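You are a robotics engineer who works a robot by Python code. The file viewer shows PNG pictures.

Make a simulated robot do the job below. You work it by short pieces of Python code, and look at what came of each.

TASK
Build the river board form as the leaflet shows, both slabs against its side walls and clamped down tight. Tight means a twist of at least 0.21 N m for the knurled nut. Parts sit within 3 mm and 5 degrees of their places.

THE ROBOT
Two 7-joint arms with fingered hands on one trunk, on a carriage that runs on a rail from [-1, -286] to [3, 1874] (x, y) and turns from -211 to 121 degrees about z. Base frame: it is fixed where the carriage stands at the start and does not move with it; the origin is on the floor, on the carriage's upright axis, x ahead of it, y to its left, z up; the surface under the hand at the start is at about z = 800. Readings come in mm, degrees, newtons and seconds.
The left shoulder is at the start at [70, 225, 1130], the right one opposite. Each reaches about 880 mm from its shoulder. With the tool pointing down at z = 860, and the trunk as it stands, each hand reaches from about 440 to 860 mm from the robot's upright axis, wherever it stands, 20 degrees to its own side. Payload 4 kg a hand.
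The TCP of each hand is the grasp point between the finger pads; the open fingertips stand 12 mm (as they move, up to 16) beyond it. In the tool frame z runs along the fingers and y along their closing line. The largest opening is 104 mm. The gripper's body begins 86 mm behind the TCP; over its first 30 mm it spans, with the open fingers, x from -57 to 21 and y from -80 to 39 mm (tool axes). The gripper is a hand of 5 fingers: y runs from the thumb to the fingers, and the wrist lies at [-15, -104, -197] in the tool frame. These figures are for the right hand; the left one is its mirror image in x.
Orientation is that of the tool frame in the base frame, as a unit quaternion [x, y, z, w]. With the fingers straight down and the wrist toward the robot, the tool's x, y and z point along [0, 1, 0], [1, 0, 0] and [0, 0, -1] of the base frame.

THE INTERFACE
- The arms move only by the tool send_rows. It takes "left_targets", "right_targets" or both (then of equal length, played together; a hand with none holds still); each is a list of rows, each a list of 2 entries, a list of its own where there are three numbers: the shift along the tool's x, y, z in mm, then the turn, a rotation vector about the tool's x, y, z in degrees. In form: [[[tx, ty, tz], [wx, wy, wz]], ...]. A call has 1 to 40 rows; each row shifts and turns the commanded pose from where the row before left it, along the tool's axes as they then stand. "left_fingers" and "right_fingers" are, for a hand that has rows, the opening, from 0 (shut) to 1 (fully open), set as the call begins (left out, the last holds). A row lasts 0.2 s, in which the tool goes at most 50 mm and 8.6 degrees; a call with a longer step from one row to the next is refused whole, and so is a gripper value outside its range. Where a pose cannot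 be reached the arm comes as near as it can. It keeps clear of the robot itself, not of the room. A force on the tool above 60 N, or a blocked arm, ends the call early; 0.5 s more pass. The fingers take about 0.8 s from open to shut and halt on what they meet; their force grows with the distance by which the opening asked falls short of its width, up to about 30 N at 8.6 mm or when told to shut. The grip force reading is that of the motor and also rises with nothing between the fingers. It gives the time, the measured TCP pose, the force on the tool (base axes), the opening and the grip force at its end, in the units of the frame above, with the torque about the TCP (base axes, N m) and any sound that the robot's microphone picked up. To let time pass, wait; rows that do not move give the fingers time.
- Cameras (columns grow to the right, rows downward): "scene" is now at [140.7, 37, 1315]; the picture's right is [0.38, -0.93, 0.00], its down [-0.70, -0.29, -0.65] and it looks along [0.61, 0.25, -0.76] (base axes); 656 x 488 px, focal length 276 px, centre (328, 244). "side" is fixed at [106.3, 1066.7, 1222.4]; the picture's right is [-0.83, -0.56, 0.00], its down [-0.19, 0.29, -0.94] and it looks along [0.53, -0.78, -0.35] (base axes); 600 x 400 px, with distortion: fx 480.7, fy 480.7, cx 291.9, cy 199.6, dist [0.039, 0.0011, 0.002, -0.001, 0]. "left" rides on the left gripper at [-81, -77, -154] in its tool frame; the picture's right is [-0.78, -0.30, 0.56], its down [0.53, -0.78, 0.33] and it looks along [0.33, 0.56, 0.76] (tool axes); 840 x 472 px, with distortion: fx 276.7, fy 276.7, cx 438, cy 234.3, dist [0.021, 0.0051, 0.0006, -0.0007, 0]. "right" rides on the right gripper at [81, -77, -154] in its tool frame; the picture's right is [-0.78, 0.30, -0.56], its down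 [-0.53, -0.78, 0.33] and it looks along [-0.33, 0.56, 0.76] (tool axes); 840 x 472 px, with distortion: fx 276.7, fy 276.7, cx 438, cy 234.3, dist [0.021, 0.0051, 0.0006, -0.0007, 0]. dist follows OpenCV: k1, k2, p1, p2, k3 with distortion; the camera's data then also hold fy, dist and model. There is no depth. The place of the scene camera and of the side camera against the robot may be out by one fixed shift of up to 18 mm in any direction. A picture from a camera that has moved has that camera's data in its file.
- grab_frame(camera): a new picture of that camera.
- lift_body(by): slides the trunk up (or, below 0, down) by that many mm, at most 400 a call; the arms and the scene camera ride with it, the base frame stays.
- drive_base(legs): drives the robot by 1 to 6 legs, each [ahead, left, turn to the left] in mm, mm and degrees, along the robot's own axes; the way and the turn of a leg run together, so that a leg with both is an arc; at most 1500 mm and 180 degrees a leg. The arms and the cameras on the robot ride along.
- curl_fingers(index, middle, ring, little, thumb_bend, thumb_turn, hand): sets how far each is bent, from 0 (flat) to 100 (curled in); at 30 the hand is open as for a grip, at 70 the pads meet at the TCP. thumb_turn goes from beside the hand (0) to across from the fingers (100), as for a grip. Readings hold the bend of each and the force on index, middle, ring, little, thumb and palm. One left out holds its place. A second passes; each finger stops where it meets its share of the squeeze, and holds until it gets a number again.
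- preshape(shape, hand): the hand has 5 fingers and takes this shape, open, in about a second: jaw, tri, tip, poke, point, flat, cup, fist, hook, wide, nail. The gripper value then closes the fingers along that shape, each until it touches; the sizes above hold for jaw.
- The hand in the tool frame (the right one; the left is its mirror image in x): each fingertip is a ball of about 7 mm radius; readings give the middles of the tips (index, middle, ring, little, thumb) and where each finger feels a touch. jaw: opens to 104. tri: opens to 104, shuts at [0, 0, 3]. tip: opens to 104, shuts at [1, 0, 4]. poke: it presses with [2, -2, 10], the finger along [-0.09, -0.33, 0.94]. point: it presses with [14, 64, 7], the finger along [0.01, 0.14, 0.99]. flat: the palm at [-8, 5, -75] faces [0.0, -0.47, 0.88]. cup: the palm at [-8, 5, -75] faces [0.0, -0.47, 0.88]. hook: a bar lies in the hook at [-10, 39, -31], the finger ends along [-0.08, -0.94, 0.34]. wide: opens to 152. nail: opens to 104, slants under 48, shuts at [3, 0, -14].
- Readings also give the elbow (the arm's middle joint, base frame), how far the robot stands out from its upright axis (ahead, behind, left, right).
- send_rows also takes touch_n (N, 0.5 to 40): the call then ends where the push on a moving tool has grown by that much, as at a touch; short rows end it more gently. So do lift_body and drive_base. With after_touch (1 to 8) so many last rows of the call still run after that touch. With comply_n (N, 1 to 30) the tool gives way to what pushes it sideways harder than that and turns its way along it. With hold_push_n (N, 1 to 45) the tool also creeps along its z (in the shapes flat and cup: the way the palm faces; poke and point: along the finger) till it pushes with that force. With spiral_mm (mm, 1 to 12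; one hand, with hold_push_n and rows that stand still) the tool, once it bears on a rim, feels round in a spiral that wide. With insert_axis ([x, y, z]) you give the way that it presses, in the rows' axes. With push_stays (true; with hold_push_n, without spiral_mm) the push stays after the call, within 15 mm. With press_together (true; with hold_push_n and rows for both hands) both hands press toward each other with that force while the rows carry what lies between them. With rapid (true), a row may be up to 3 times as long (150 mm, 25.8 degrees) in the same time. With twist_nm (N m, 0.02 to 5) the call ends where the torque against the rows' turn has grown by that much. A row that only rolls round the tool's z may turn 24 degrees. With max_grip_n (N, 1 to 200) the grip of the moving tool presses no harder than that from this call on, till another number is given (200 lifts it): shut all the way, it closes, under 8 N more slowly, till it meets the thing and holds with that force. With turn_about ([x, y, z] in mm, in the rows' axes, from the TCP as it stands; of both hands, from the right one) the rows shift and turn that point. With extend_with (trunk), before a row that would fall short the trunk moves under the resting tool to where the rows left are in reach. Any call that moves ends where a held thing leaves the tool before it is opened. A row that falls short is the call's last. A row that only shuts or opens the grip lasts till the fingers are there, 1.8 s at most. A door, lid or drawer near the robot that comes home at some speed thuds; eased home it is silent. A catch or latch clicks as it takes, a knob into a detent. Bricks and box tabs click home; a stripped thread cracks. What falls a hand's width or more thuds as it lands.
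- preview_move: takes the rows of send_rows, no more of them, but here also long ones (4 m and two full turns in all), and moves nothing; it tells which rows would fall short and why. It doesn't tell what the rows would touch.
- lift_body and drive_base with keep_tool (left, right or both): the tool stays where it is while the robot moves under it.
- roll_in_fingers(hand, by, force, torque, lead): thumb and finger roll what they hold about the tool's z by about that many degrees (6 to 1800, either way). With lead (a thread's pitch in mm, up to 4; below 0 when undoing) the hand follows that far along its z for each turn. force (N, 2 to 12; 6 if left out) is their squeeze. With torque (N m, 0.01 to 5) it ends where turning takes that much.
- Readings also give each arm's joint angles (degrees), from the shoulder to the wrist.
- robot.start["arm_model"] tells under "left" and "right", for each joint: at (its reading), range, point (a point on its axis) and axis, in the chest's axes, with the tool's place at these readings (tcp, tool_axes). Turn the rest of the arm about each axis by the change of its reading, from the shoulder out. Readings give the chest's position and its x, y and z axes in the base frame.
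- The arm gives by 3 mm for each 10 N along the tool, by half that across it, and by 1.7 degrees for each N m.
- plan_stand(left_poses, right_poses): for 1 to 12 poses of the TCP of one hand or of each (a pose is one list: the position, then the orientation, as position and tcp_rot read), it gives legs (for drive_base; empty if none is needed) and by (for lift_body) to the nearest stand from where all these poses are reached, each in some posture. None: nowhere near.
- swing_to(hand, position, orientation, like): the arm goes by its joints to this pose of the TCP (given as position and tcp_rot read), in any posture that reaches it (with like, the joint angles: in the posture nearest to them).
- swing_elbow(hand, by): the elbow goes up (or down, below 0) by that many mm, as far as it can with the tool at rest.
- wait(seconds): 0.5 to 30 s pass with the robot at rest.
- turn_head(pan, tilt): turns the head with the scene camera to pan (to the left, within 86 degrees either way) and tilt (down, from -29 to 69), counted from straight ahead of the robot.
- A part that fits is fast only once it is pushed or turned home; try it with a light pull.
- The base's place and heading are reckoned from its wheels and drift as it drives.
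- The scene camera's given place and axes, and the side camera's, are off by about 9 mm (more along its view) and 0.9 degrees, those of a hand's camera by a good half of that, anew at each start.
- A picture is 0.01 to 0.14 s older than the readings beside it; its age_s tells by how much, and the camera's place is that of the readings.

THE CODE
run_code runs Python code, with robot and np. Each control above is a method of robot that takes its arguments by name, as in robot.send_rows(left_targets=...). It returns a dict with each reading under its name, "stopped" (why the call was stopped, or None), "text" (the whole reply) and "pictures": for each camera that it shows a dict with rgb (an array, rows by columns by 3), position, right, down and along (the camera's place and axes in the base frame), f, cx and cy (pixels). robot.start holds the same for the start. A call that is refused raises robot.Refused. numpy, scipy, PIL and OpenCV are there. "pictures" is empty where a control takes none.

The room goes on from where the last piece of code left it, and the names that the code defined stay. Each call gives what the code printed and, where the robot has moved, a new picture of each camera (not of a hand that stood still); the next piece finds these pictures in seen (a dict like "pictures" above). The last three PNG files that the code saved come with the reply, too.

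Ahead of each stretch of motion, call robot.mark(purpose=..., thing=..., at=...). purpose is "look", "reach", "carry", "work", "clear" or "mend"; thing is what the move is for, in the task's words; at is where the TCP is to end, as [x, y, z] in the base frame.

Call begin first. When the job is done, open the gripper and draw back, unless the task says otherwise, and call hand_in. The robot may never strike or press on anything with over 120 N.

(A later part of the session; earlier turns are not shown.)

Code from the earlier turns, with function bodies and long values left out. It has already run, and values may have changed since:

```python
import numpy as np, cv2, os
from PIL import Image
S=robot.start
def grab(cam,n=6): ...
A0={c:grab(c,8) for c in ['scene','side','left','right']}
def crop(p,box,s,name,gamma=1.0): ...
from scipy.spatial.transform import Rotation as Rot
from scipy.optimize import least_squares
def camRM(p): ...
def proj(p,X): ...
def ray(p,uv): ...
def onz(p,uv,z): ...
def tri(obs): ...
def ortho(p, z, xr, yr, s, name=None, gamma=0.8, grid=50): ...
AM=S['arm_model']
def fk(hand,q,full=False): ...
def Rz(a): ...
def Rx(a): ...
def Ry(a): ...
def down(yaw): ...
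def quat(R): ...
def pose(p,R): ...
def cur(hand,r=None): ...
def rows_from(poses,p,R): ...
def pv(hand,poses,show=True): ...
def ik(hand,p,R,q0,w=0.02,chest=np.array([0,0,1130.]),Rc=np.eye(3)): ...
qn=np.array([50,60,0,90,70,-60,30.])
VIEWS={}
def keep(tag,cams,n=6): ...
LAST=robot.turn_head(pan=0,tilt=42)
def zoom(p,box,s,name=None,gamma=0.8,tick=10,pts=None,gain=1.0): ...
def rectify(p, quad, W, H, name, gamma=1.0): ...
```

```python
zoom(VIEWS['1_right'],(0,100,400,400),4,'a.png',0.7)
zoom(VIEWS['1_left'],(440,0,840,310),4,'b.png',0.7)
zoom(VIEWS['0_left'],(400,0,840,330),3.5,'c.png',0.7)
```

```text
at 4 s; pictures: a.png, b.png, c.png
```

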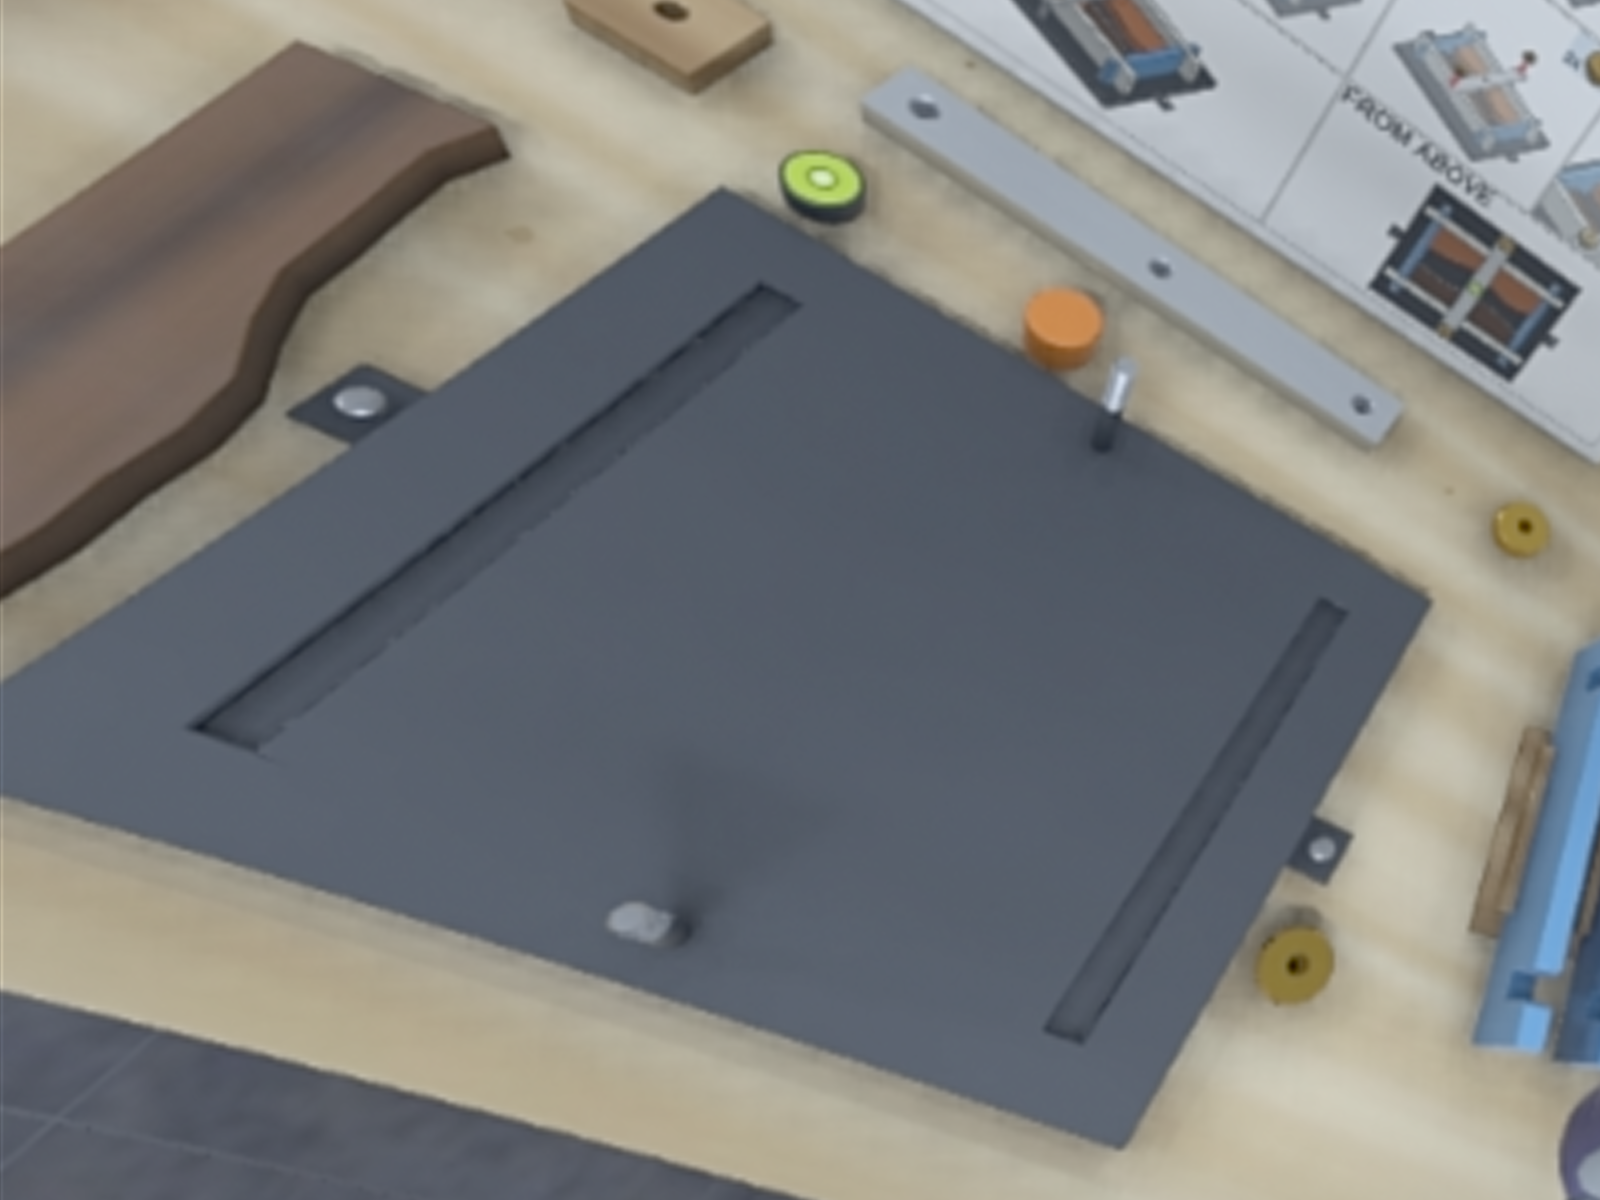

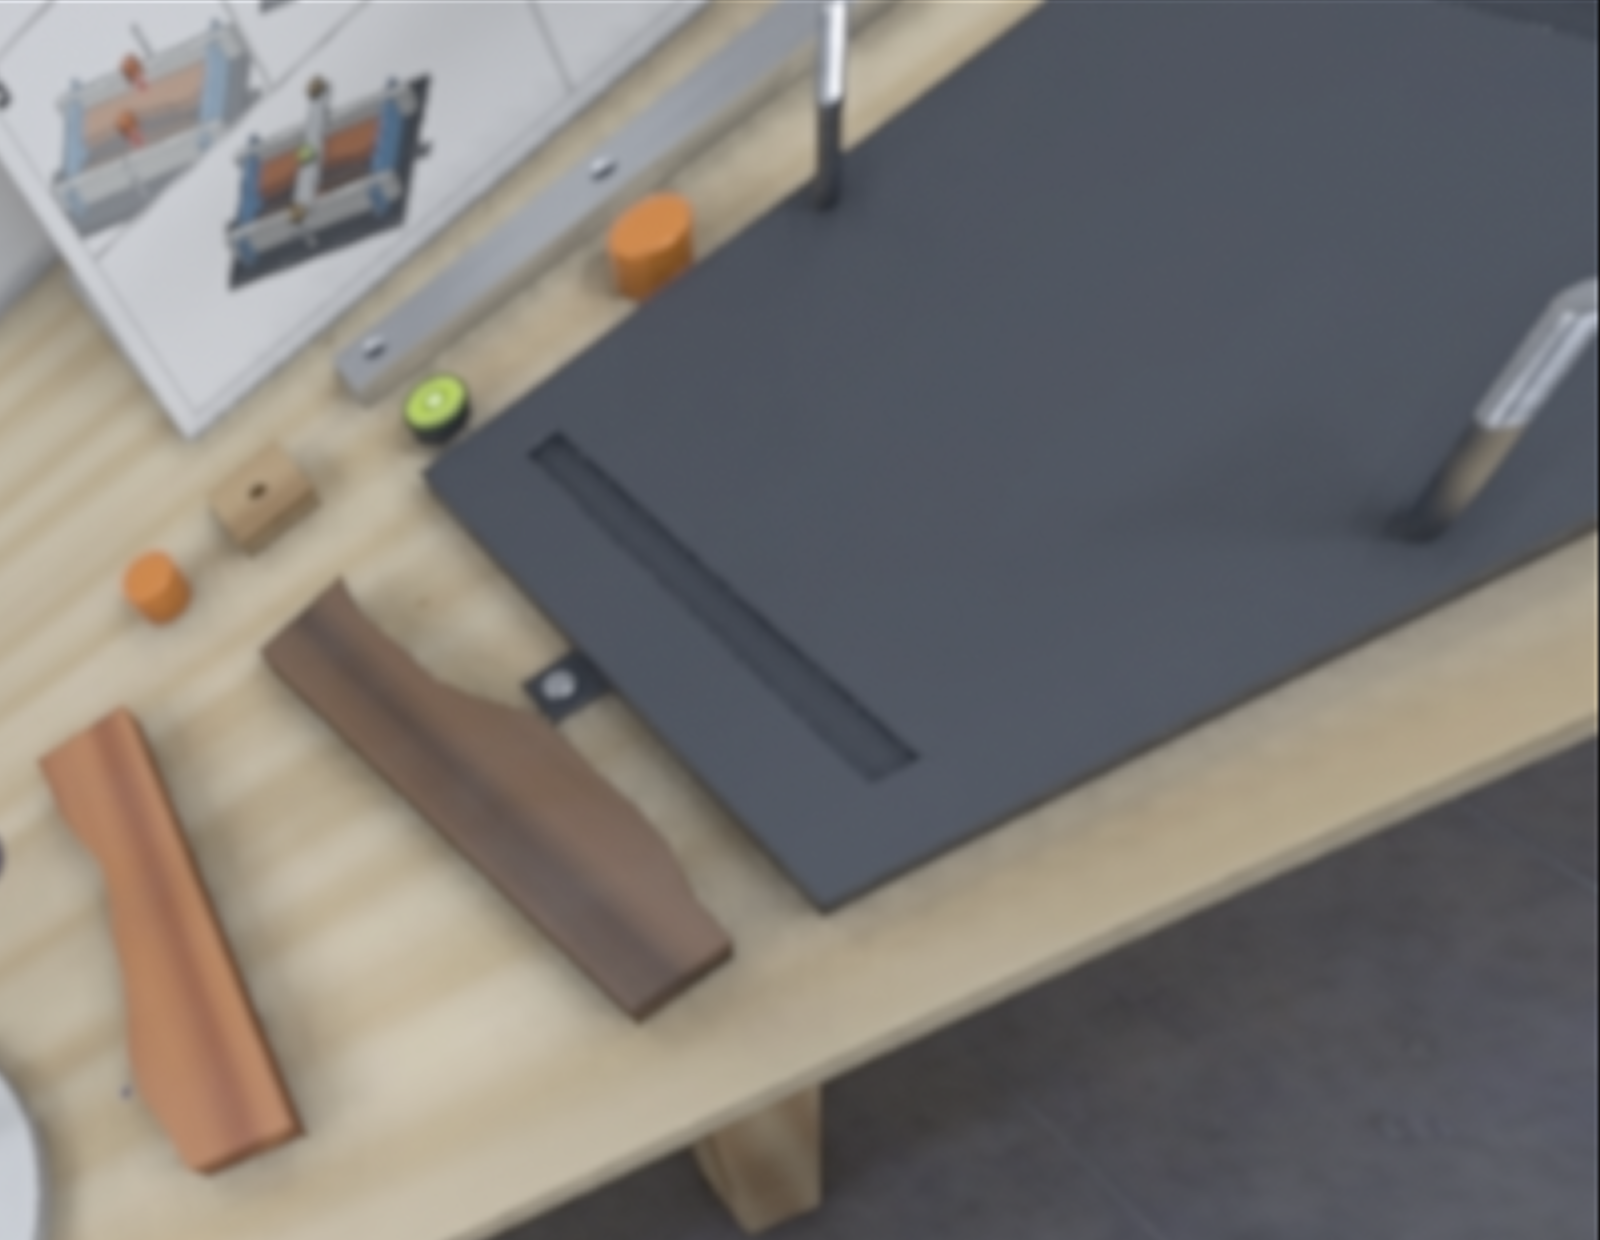

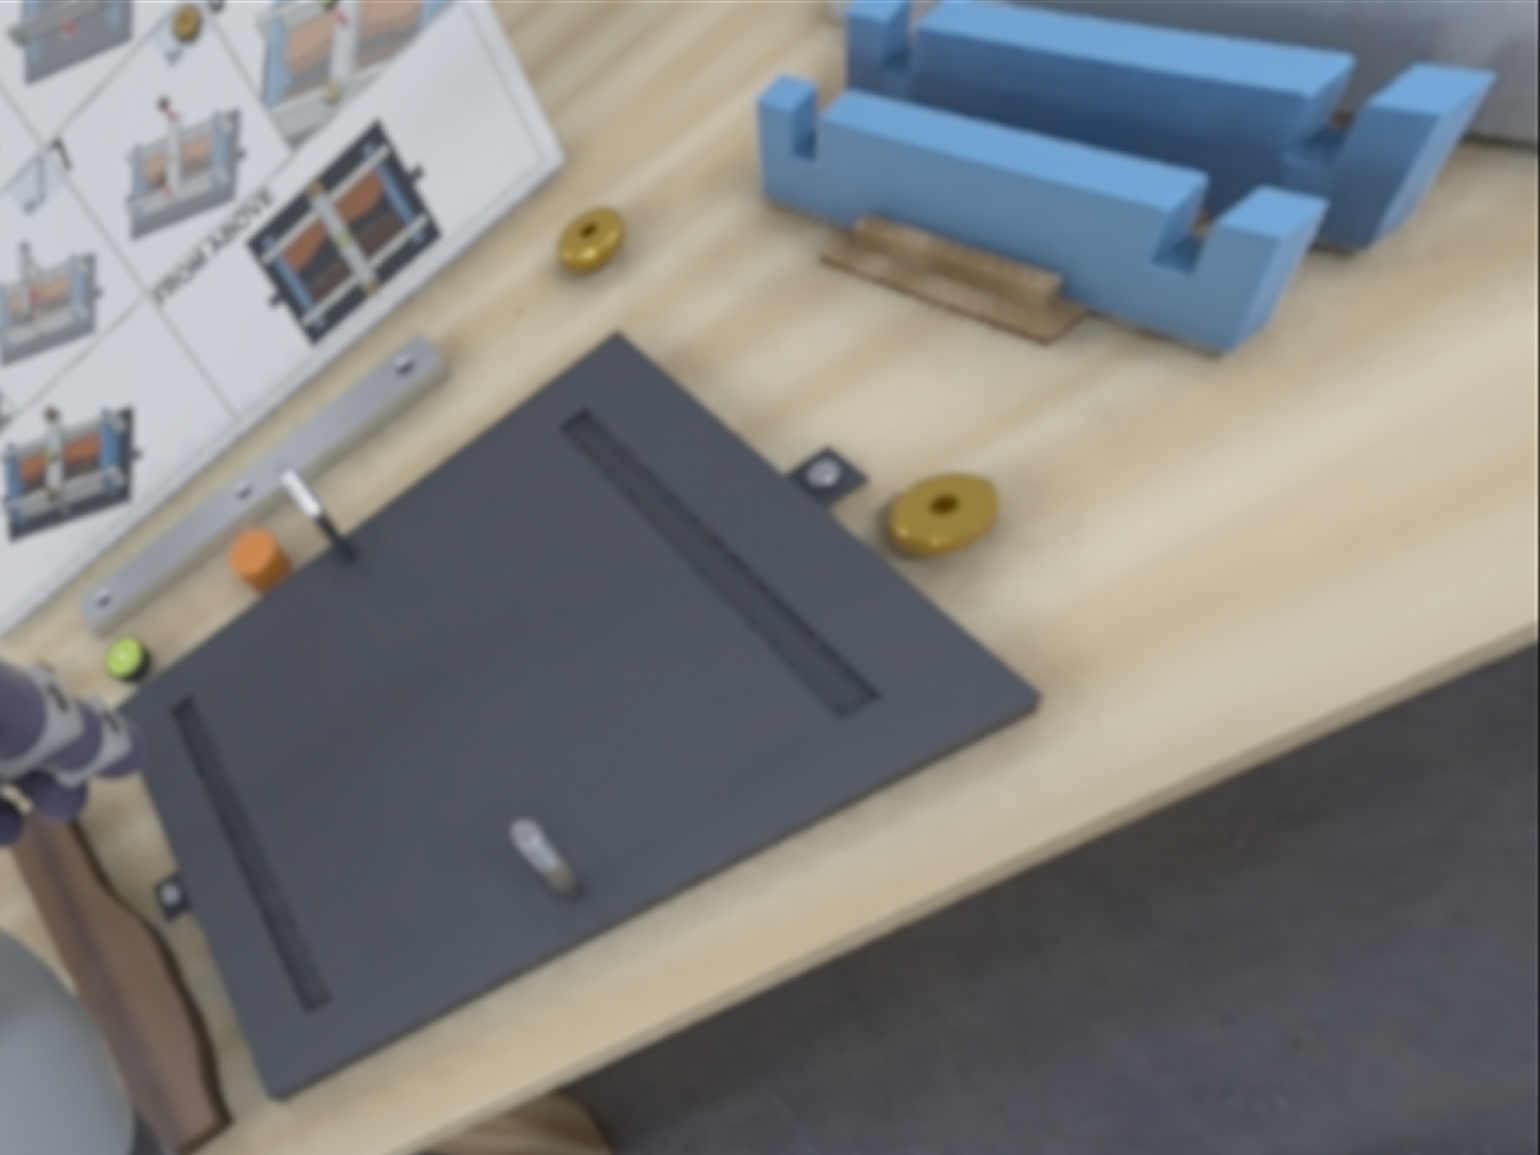

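```python
zoom(VIEWS['1_scene'],(190,200,540,340),4.5,'a.png',0.7)
zoom(VIEWS['0_right'],(0,20,400,420),3,'b.png',0.7)
zoom(VIEWS['1_right'],(300,200,520,460),5,'c.png',0.8)
```

```text
at 4 s; pictures: a.png, b.png, c.png
```

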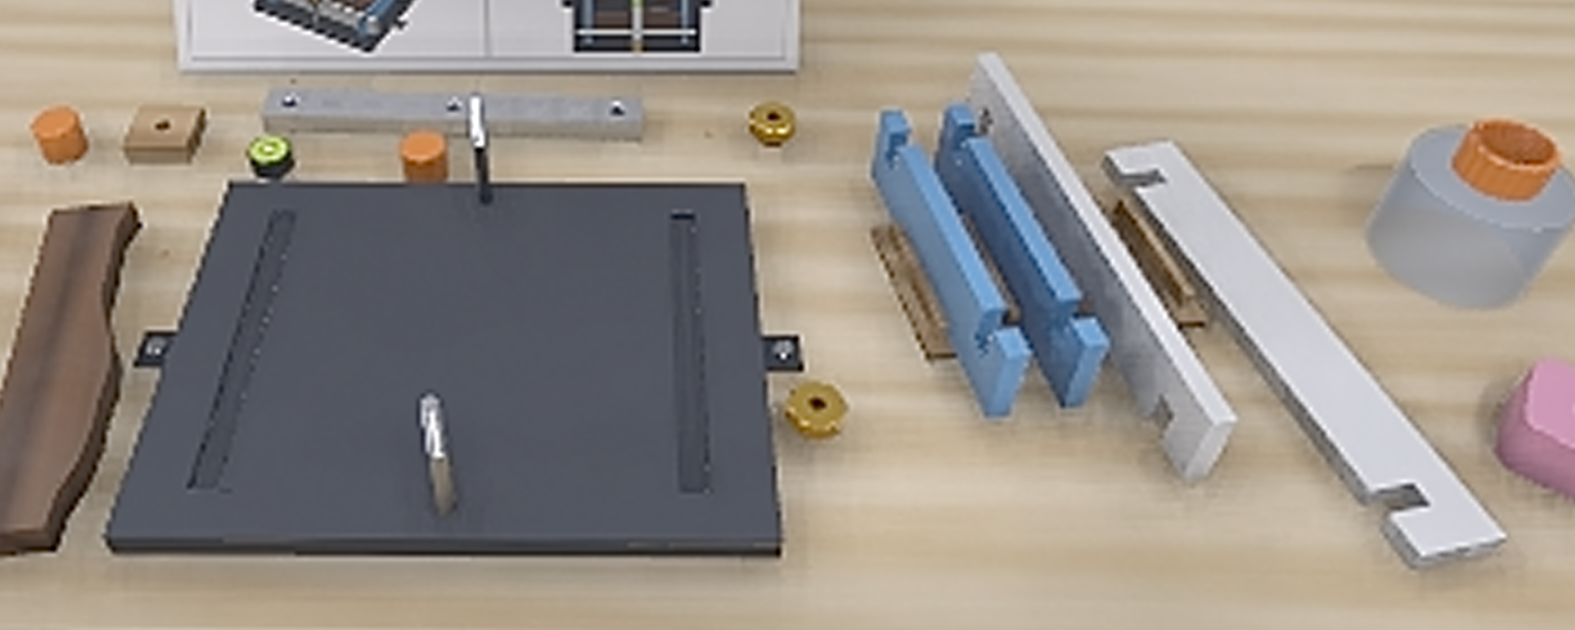

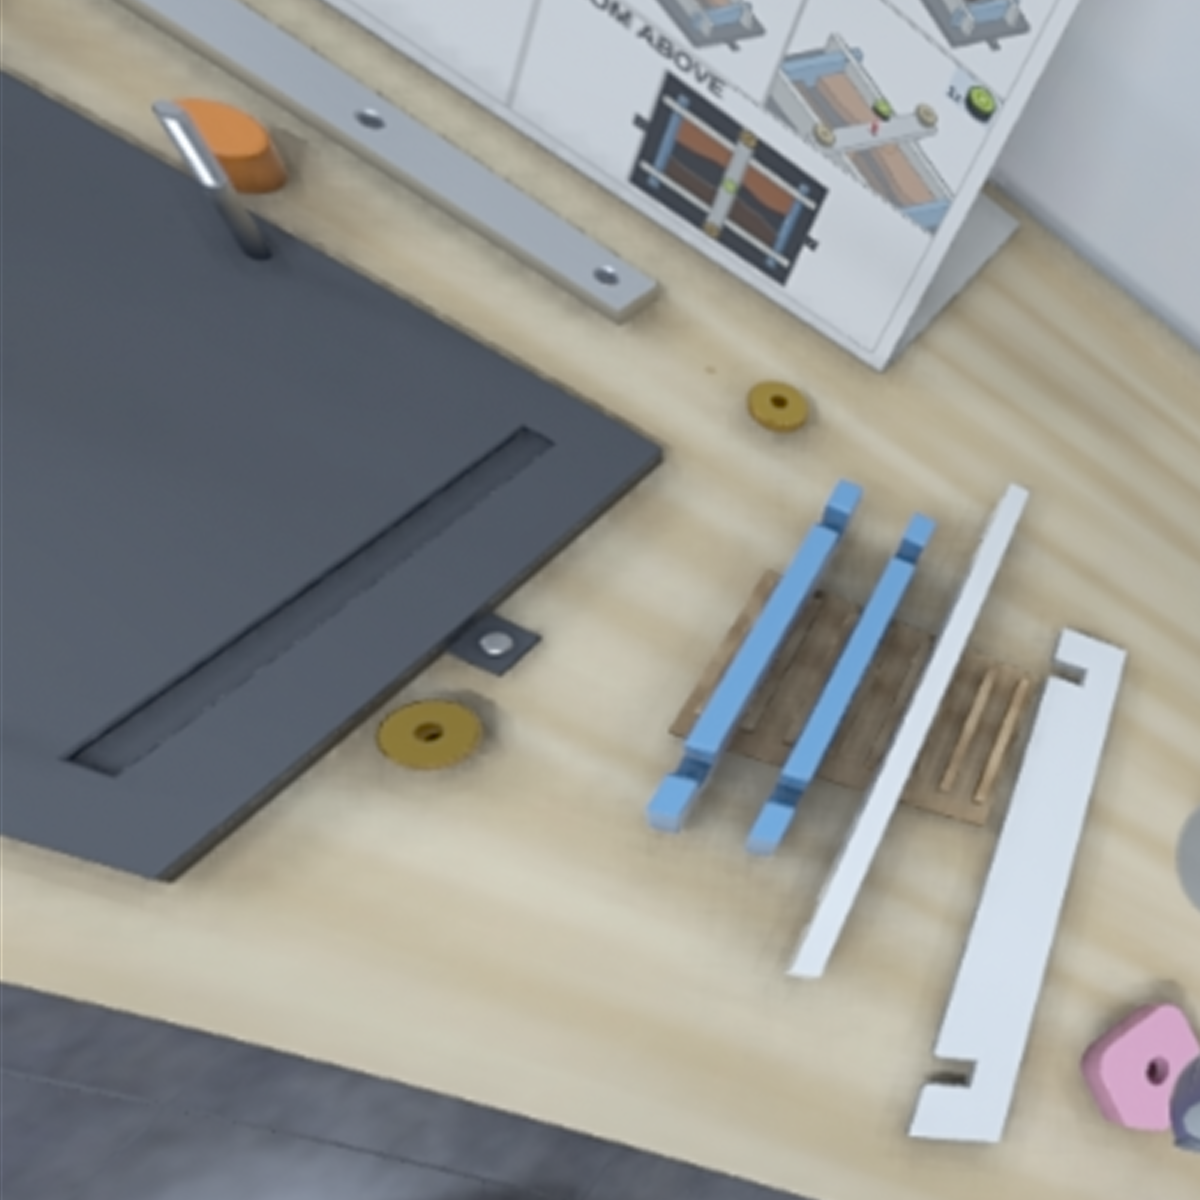

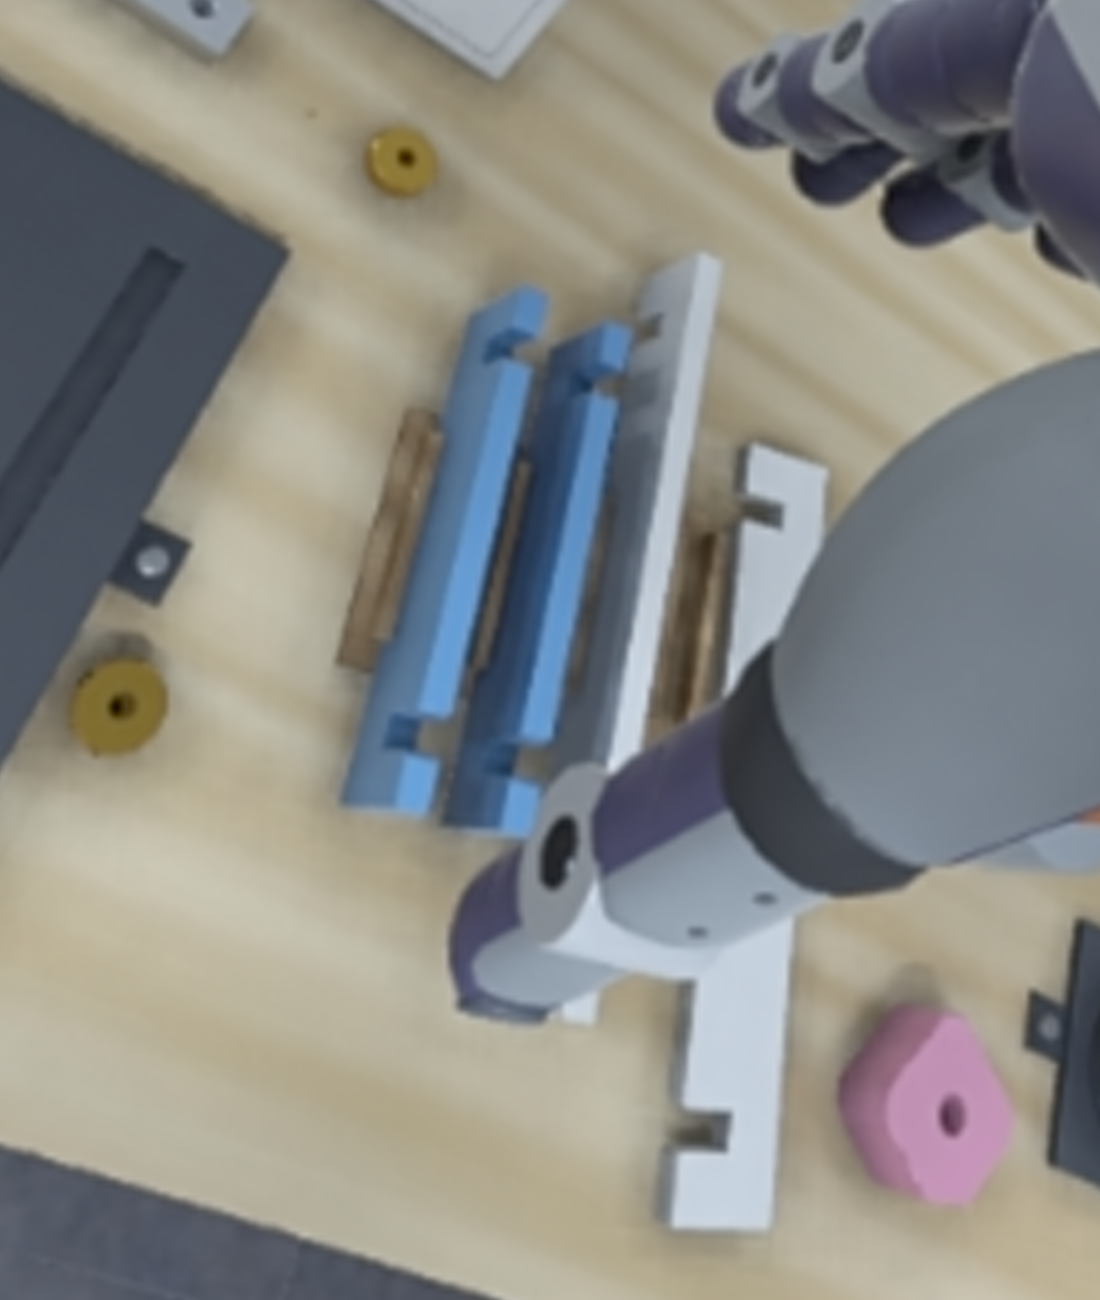

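```python
OBS={}
def addobs(view,x0,y0,s,d,rs=False,sig=0.4):
    o=(0.5/s-0.5) if rs else 0
    for k,(i,j) in d.items(): OBS[(view,k)]=(np.array([x0+i/s+o,y0+j/s+o]),sig)
addobs('1_right',0,100,4,dict(pFL=(722,186),pFR=(1433,601),pNR=(1124,1151),gL_fl=(762,282),gL_fr=(802,304),gL_nl=(187,728),gL_nr=(258,753),gR_fl=(1322,597),gR_fr=(1349,611),gR_nl=(1044,1029),gR_nr=(1083,1044),sL=(360,401),sR=(1322,848),H1=(925,107),H2=(1160,267),H3=(1361,404),lev=(822,178),spA=(1063,316),nutF=(1524,526),nutN=(1297,964),blk=(671,10),dFL=(297,41),dFR=(497,127),k1=(970,64),k2=(1449,491),k3=(520,235),stNt=(630,917),stFt=(1125,365),stFb=(1103,445)))
addobs('1_right',190,0,5,dict(lfBL=(35,403),lfBR=(1048,1080),faTL=(846,729),faTR=(1028,860),faBR=(941,978),faBL=(759,858)))
addobs('1_right',300,200,5,dict(b1FL=(525,284),b1FR=(548,293),b1NL=(401,808),b1NR=(431,813),b1NLb=(341,803),b2FL=(608,322),b2FR=(630,329),b2NL=(504,833),w1FL=(700,252),w1FR=(721,261),w1NR=(593,1022),w2FL=(752,443),w2FR=(829,469),w2NL=(671,1226),w2NR=(771,1229)))
addobs('1_left',440,0,4,dict(pFL=(422,473),pNL=(822,903),gL_fl=(527,455),gL_fr=(558,431),gL_nl=(873,783),gL_nr=(920,757),sL=(559,685),H1=(373,349),H2=(600,168),lev=(434,401),spA=(651,223),blk=(257,491),spB=(149,577),dFL=(261,651),dFR=(341,576),dNL=(637,1008),dNR=(730,942),rFL=(38,763),rFR=(123,707),rNL=(198,1166),rNR=(295,1125),k3=(423,602),lfBL=(190,437),stFb=(826,203),stNb=(1413,528)))
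addobs('0_left',400,0,3.5,dict(pFR=(618,332),pNR=(1041,695),pNL=(274,1093),gR_fl=(559,428),gR_fr=(587,408),gR_nl=(842,718),gR_nr=(881,696),gL_fl=(171,709),gL_fr=(190,696),gL_nl=(308,1011),gL_nr=(331,998),sR=(825,473),sL=(171,894),H1=(103,600),H2=(243,491),H3=(404,366),lev=(124,657),spA=(254,552),nutF=(589,231),nutN=(944,504),k2=(519,312),lfBR=(565,160),faTL=(246,243),faTR=(379,119),faBR=(442,236),faBL=(313,345),stNt=(524,831),stFt=(288,477),b1FL=(759,100),b1FR=(783,75),b1NL=(1281,238),b1NR=(1327,201),b1NLb=(1227,351),b2NL=(1440,112),b2NR=(1496,73)))
addobs('1_scene',190,200,4.5,dict(pFL=(230,182),pFR=(745,184),pNL=(105,537),pNR=(781,541),gL_nl=(188,489),gR_nl=(680,491),gR_nr=(710,491),gR_fl=(670,213),gR_fr=(696,213),H1=(290,100),H2=(454,104),H3=(618,108),lev=(270,151),spA=(424,144),spB=(57,121),blk=(163,125),nutF=(773,117),nutN=(817,403),sL=(156,348),sR=(785,351),k1=(293,81),k2=(708,133),k3=(164,253),lfBL=(179,69),lfBR=(799,71),dFL=(52,209),dFR=(134,203),stNt=(430,400),stFt=(475,98),b1FL=(882,112),b1FR=(902,110),b1NL=(1007,361),b1NR=(1031,357),w1FL=(975,56),w1FR=(995,54),w1NL=(1216,424),w1NR=(1238,421),w2FL=(1105,151),w2FR=(1170,142),w2NL=(1420,556),w2NR=(1505,539)))
addobs('0_right',0,20,3,dict(pFR=(661,449),pNR=(152,877),gR_fl=(524,425),gR_fr=(555,443),gR_nl=(62,759),gR_nr=(117,776),sR=(495,643),H2=(370,118),H3=(606,274),nutF=(779,401),nutN=(429,732),k2=(711,370),lfBR=(881,372),faTL=(668,69),faTR=(829,191),faBR=(785,286),faBL=(629,180),stFt=(165,108),stFb=(258,252),spA=(222,127),b1FL=(841,479),b1FR=(863,487),b1NL=(646,810),b1NR=(678,815),b2FL=(915,513),b2FR=(936,521),b2NL=(748,838),b2NR=(776,842),w1FL=(1011,484),w1FR=(1029,492),w1NL=(793,973),w1NR=(822,976),w2FL=(1064,628),w2FR=(1127,653),w2NL=(909,1135),w2NR=(999,1141)))
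addobs('0_scene',130,130,5,dict(pFL=(654,197),pFR=(1145,324),pNR=(968,657),pNL=(393,463),H1=(742,135),H2=(895,177),H3=(1058,219),lev=(698,175),spB=(529,103),spA=(842,204),blk=(623,131),nutF=(1215,264),nutN=(1079,546),dFL=(487,182),dFR=(558,192),dNL=(284,428),dNR=(350,436),rFL=(363,119),rFR=(424,137),rNL=(79,321),rNR=(143,341),stNt=(650,407),stFt=(865,158),lfBL=(670,88),lfBR=(1283,228)),rs=True)
addobs('0_scene',330,160,5.5,dict(b1FL=(337,143),b1FR=(363,144),w1FL=(513,110),w1FR=(538,111),w1NL=(507,585),w1NR=(541,587),w2FL=(638,270),w2FR=(738,281),w2NL=(717,826),w2NR=(853,842)),rs=True)
addobs('0_side',90,170,4,dict(pFL=(420,313),pFR=(797,121),pNR=(1179,213),pNL=(863,466),H1=(334,260),H2=(487,191),H3=(619,134),lev=(419,272),spA=(545,203),spB=(146,372),blk=(247,331),dFL=(311,406),dFR=(379,360),dNL=(784,530),dNR=(822,486),rFL=(29,512),rFR=(148,456),stNt=(1018,157),stFt=(652,71),stNb=(1014,313),stFb=(653,210),lfBL=(130,317)),rs=True)

# parameters: name -> [value, prior mean, prior sigma]
PAR={}
def par(n,v,s=None):
    if n not in PAR: PAR[n]=[np.atleast_1d(np.array(v,float)),np.atleast_1d(np.array(v,float)),None if s is None else np.atleast_1d(np.array(s,float))]
for c in('left','right'): par('m_'+c,np.zeros(6),[3,3,4,.4,.4,.4])
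par('m_scene',np.zeros(6),[6,6,9,.7,.7,.7]); par('m_side',np.zeros(6),[30,30,30,1.5,1.5,1.5]); par('shift_scene',np.zeros(3),[9,9,9])
par('base0',np.zeros(3),[2,4,0.2])
par('plate',[590,335,0,815]); par('pdim',[244,310]); par('groove',[116,13.5,191]); par('stud',[108,885]); par('zt',[800])
def rect(c,yaw,L,W,z):
    R=Rz(yaw); c=np.array([c[0],c[1],z])
    return {k:c+R@np.array([a*L/2,b*W/2,0]) for k,(a,b) in dict(FL=(1,1),FR=(1,-1),NL=(-1,1),NR=(-1,-1)).items()}
par('b1',[640,80,11,860]); par('b2',[648,40,11,860]); par('bdim',[190,12]); par('w1',[650,0,11,855]); par('w2',[605,-100,12,812]); par('wdim',[290,12,45])
def model(V):
    M={}; cx,cy,yaw,z=V['plate']; R=Rz(yaw); c=np.array([cx,cy,z])
    for k,v in rect([cx,cy],yaw,*V['pdim'],z).items(): M['p'+k]=v
    gy,gw,gl=V['groove']
    for nm,s in(('gL_',1),('gR_',-1)):
        for k,v in rect(c+R@[0,s*gy,0],yaw,gl,gw,z).items(): M[nm+k.lower()]=v
    sx,sz=V['stud']
    for nm,s in(('stF',1),('stN',-1)):
        M[nm+'b']=c+R@[s*sx,0,0]; M[nm+'t']=c+R@[s*sx,0,sz-z]
    for nm in('b1','b2'):
        for k,v in rect(V[nm][:2],V[nm][2],*V['bdim'],V[nm][3]).items(): M[nm+k]=v
    for k,v in rect(V['w1'][:2],V['w1'][2],*V['wdim'][:2],V['w1'][3]).items(): M['w1'+k]=v
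    for k,v in rect(V['w2'][:2],V['w2'][2],V['wdim'][0],V['wdim'][2],V['w2'][3]).items(): M['w2'+k]=v
    for k in V:
        if k.startswith('X_'): M[k[2:]]=V[k]
        if k.startswith('T_'): M[k[2:]]=np.r_[V[k],V['zt']]
    return M
def vals(): return {k:v[0] for k,v in PAR.items()}
def rv(w): return Rot.from_rotvec(np.radians(w)).as_matrix()
def corr(name,V=None):
    V=V or vals(); p=VIEWS[name]; c=p['cam']; q=dict(p); Rm=camRM(p); pos=np.array(p['position'],float)
    m=V['m_'+c]; pos=pos+Rm.T@m[:3]; Rm=rv(m[3:]).T@Rm
    if c=='scene': pos=pos+V['shift_scene']
    if name.startswith('0_') and c!='side':
        b=V['base0']; Rb=Rz(b[2]); pos=Rb@pos+[b[0],b[1],0]; Rm=Rm@Rb.T
    if 'v_'+name in V:
        e=V['v_'+name]; pos=pos+e[:3]; Rm=Rm@rv(e[3:]).T
    q['position']=pos; q['right'],q['down'],q['along']=Rm; return q
def setup():
    V=vals(); M=model(V)
    for (v,k) in OBS:
        if VIEWS[v]['cam']!='side': par('v_'+v,np.zeros(6),[.9,.9,.9,.08,.08,.08])
    for k in sorted({k for (_,k) in OBS}):
        if k not in M:
            o=[(corr(v),uv) for (v,kk),(uv,s) in OBS.items() if kk==k]
            X=tri(o)[0] if len(o)>1 else onz(o[0][0],o[0][1],815)
            if k in('k1','k2','k3'): par('T_'+k,X[:2])
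            else: par('X_'+k,X,[100,100,100])
EXTRA=[]
def solve(free=None,verbose=True):
    setup(); names=[k for k in PAR if free is None or k in free]
    idx={};n=0
    for k in names: idx[k]=slice(n,n+len(PAR[k][0])); n+=len(PAR[k][0])
    byv={}
    for (v,k),(uv,s) in OBS.items(): byv.setdefault(v,[]).append((k,uv,s))
    byv={v:([a[0] for a in l],np.array([a[1] for a in l]),np.array([a[2] for a in l])[:,None]) for v,l in byv.items()}
    def f(x,det=False):
        V=vals(); V.update({k:x[idx[k]] for k in names}); M=model(V); res=[];D={}
        for v,(ks,uv,s) in byv.items():
            e=proj(corr(v,V),np.array([M[k] for k in ks]))-uv; D[v]=(ks,e); e=(e/s).ravel()
            res.append(np.sign(e)*np.sqrt(8*(np.sqrt(1+e*e/4)-1)))
        for k in names:
            if PAR[k][2] is not None: res.append((V[k]-PAR[k][1])/PAR[k][2])
        for g in EXTRA: res.append(np.atleast_1d(g(V,M)))
        return D if det else np.concatenate(res)
    s=least_squares(f,np.concatenate([PAR[k][0] for k in names]),method='lm',max_nfev=20*n)
    C=np.linalg.pinv(s.jac.T@s.jac); sd=np.sqrt(np.diag(C))
    for k in names: PAR[k][0]=s.x[idx[k]]
    global SD; SD={k:sd[idx[k]] for k in names}
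    if verbose:
        for v,(ks,e) in f(s.x,True).items():
            d=np.linalg.norm(e,axis=1); print(v,'rms',round(float(np.sqrt((d**2).mean())),2),[(k,round(float(x),1)) for k,x in zip(ks,d) if x>1.0])
    return s
import time; t=time.time(); solve(); print(time.time()-t)
for k in PAR: print(k,PAR[k][0],'+-',SD[k])
```

```text
1_right rms 0.45 [('spA', 1.3)]
1_left rms 0.42 []
0_left rms 0.63 [('pNL', 1.4), ('stFt', 2.2)]
1_scene rms 0.37 [('b1NL', 1.0)]
0_right rms 0.41 []
0_scene rms 0.47 [('rNR', 1.0), ('stFt', 1.3)]
0_side rms 0.27 []
2.1994826793670654
m_left [-2.33 -0.   -4.08 -0.46 -0.25  0.32] +- [2.32 2.49 2.76 0.15 0.13 0.18]
m_right [-0.68  0.06  2.24 -0.5   0.35 -0.18] +- [2.58 2.24 2.73 0.15 0.13 0.18]
m_scene [-3.72 10.27 -0.37 -0.59 -0.15 -0.28] +- [3.64 4.34 5.08 0.11 0.18 0.17]
m_side [ 9.51  3.59 18.9  -0.36  0.14 -0.13] +- [4.2  4.11 6.35 0.12 0.23 0.12]
shift_scene [  1.12  -8.07 -10.59] +- [4.66 4.27 5.72]
base0 [-0.2   0.16  0.13] +- [1.17 2.31 0.07]
plate [581.   330.41   0.04 816.91] +- [3.08 2.43 0.22 4.98]
pdim [240.72 306.57] +- [2.23 2.8 ]
groove [115.21  13.71 189.91] +- [1.05 0.23 1.75]
stud [104.49 894.53] +- [0.97 4.39]
zt [803.] +- [5.15]
b1 [629.71  77.1    9.82 856.76] +- [3.52 3.77 0.24 4.68]
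b2 [635.82  38.59   9.77 857.97] +- [3.61 4.05 0.27 4.68]
bdim [187.83  11.69] +- [1.76 0.23]
w1 [643.07  -1.22   9.91 852.16] +- [3.71 4.36 0.24 4.74]
w2 [ 602.13 -100.74   12.57  813.81] +- [3.66 5.13 0.24 5.06]
wdim [287.3   11.51  44.85] +- [2.68 0.43 0.6 ]
v_1_right [-0.04  0.15  0.21  0.02 -0.03 -0.02] +- [0.78 0.8  0.7  0.07 0.07 0.07]
v_1_left [-0.26 -0.56  0.01  0.03  0.06 -0.03] +- [0.79 0.81 0.74 0.07 0.07 0.07]
v_0_left [ 0.21  0.66  0.27 -0.01 -0.05  0.04] +- [0.78 0.8  0.73 0.07 0.07 0.07]
v_1_scene [ 0.35  0.43 -0.15 -0.03  0.01  0.03] +- [0.85 0.86 0.77 0.07 0.07 0.07]
v_0_right [ 0.08 -0.14 -0.33 -0.04  0.04  0.01] +- [0.79 0.81 0.7  0.07 0.07 0.07]
v_0_scene [-0.33 -0.51  0.05  0.03  0.01 -0.03] +- [0.85 0.85 0.77 0.07 0.07 0.07]
X_H1 [779.3  464.47 817.14] +- [4.53 2.75 5.04]
X_H2 [776.27 359.29 817.15] +- [4.47 2.69 5.03]
X_H3 [772.74 254.28 817.42] +- [4.47 2.96 5.04]
X_b1NLb [536.6   67.4  809.11] +- [3.14 3.95 5.45]
X_blk [754.89 539.06 816.3 ] +- [4.36 2.94 5.04]
X_dFL [669.95 577.77 822.18] +- [3.76 2.99 4.98]
X_dFR [677.48 533.04 821.34] +- [3.78 2.79 4.99]
X_dNL [456.5  544.12 821.39] +- [2.65 2.66 5.01]
X_dNR [462.01 510.89 821.12] +- [2.64 2.53 5.02]
X_faBL [832.29 283.75 819.08] +- [5.   2.99 5.12]
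X_faBR [835.03 198.52 816.83] +- [5.06 3.33 5.14]
X_faTL [866.03 284.13 876.15] +- [5.24 3.04 4.63]
X_faTR [867.64 198.47 874.9 ] +- [5.29 3.38 4.65]
T_k1 [819.66 472.17] +- [4.91 2.9 ]
T_k2 [765.65 195.42] +- [4.45 3.22]
T_k3 [654.24 513.11] +- [3.62 2.7 ]
X_lev [722.23 463.67 824.57] +- [4.07 2.64 4.97]
X_lfBL [824.84 548.66 807.86] +- [4.93 3.11 5.13]
X_lfBR [829.07 132.57 806.95] +- [5.05 3.68 5.2 ]
X_nutF [762.11 155.83 820.28] +- [4.45 3.43 5.05]
X_nutN [535.83 153.28 820.55] +- [2.95 3.21 4.99]
X_rFL [696.12 691.01 821.86] +- [4.14 3.72 5.03]
X_rFR [691.78 641.47 822.66] +- [4.05 3.4  5.02]
X_rNL [479.89 700.45 823.38] +- [3.03 3.77 5.34]
X_rNR [478.12 660.29 819.75] +- [2.95 3.43 5.37]
X_sL [581.28 496.77 808.01] +- [3.15 2.55 5.12]
X_sR [580.75 164.8  808.77] +- [3.18 3.17 5.11]
X_spA [725.2  370.1  826.25] +- [4.07 2.58 4.95]
X_spB [745.5  600.15 825.66] +- [4.39 3.22 4.99]
at 4 s; pictures: none, as the robot has not moved
```

```python
CH=np.array([0.5,252.3,1130.3])
def tips(hand,st=None):
    st=st or LAST; P,R=cur(hand,st); return P+np.array(st[hand+'_fingertips'])@R.T
tgt=np.array([628,77,955.]); Rt=down(99.8)
q1,e,ea,el=ik('right',tgt,Rt,qn,chest=CH); print(q1.round(1),e,ea,el)
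q0=np.array(LAST['right_joint angles'])
for s in np.linspace(0,1,11):
    P,R,pts,axs=fk('right',q0+(q1-q0)*s,True); print(round(s,1),(P+CH).round(0),R[:,2].round(2),(pts[5]+CH).round(0))
def circ(p,X,r):
    d=np.array(X)-p['position']; d/=np.linalg.norm(d); a=np.cross(d,[0.3,0.2,1]); a/=np.linalg.norm(a); b=np.cross(d,a)
    t=np.linspace(0,2*np.pi,16,endpoint=False)[:,None]
    return proj(p,X+r*(np.cos(t)*a+np.sin(t)*b))
def tippts(v,hand): 
    p=corr(v); return np.concatenate([circ(p,X,7) for X in tips(hand,p['state'])])
a=zoom(VIEWS['1_right'],(370,170,560,420),4,None,0.7,pts=tippts('1_right','right'))
b=zoom(VIEWS['1_left'],(350,170,540,420),4,None,0.7,pts=tippts('1_left','left'))
Image.fromarray(np.hstack([a,b])).save('a.png')
a=zoom(VIEWS['1_side'],(180,30,340,200),5,None,0.7,pts=tippts('1_side','left')) if False else None
VIEWS['1_side']['state']=VIEWS['1_left']['state']
a=zoom(VIEWS['1_side'],(180,30,340,200),5,None,0.7,pts=tippts('1_side','left'))
b=zoom(VIEWS['1_scene'],(350,60,450,166.25),8,None,0.7,pts=tippts('1_scene','right'))
Image.fromarray(np.hstack([a,b])).save('b.png')
```

```text
[  71.3   25.8  -42.8   59.6   90.8 -101.8  -69.2] 0.017597993609242118 0.004342756004885484 [ 370.83 -108.22 1044.16]
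0.0 [ 553.  178. 1168.] [ 0. -0. -1.] [ 448.  163. 1365.]
0.1 [ 523.  271. 1177.] [-0.25  0.43 -0.87] [ 475.  149. 1359.]
0.2 [ 496.  333. 1247.] [-0.49  0.75 -0.45] [ 502.  134. 1349.]
0.3 [ 510.  340. 1351.] [-0.53  0.83  0.16] [ 528.  118. 1336.]
0.4 [ 581.  289. 1436.] [-0.28  0.65  0.71] [ 553.  100. 1319.]
0.5 [ 689.  200. 1452.] [0.18 0.28 0.94] [ 576.   81. 1299.]
0.6 [ 791.  111. 1379.] [ 0.65 -0.11  0.75] [ 598.   61. 1276.]
0.7 [ 841.   54. 1242.] [ 0.91 -0.35  0.22] [ 618.   41. 1250.]
0.8 [ 819.   42. 1095.] [ 0.84 -0.36 -0.4 ] [ 635.   20. 1220.]
0.9 [736.  61. 991.] [ 0.48 -0.2  -0.85] [ 650.   -2. 1187.]
1.0 [628.  77. 955.] [ 0.  0. -1.] [ 661.  -23. 1152.]
at 4 s; pictures: a.png, b.png
```

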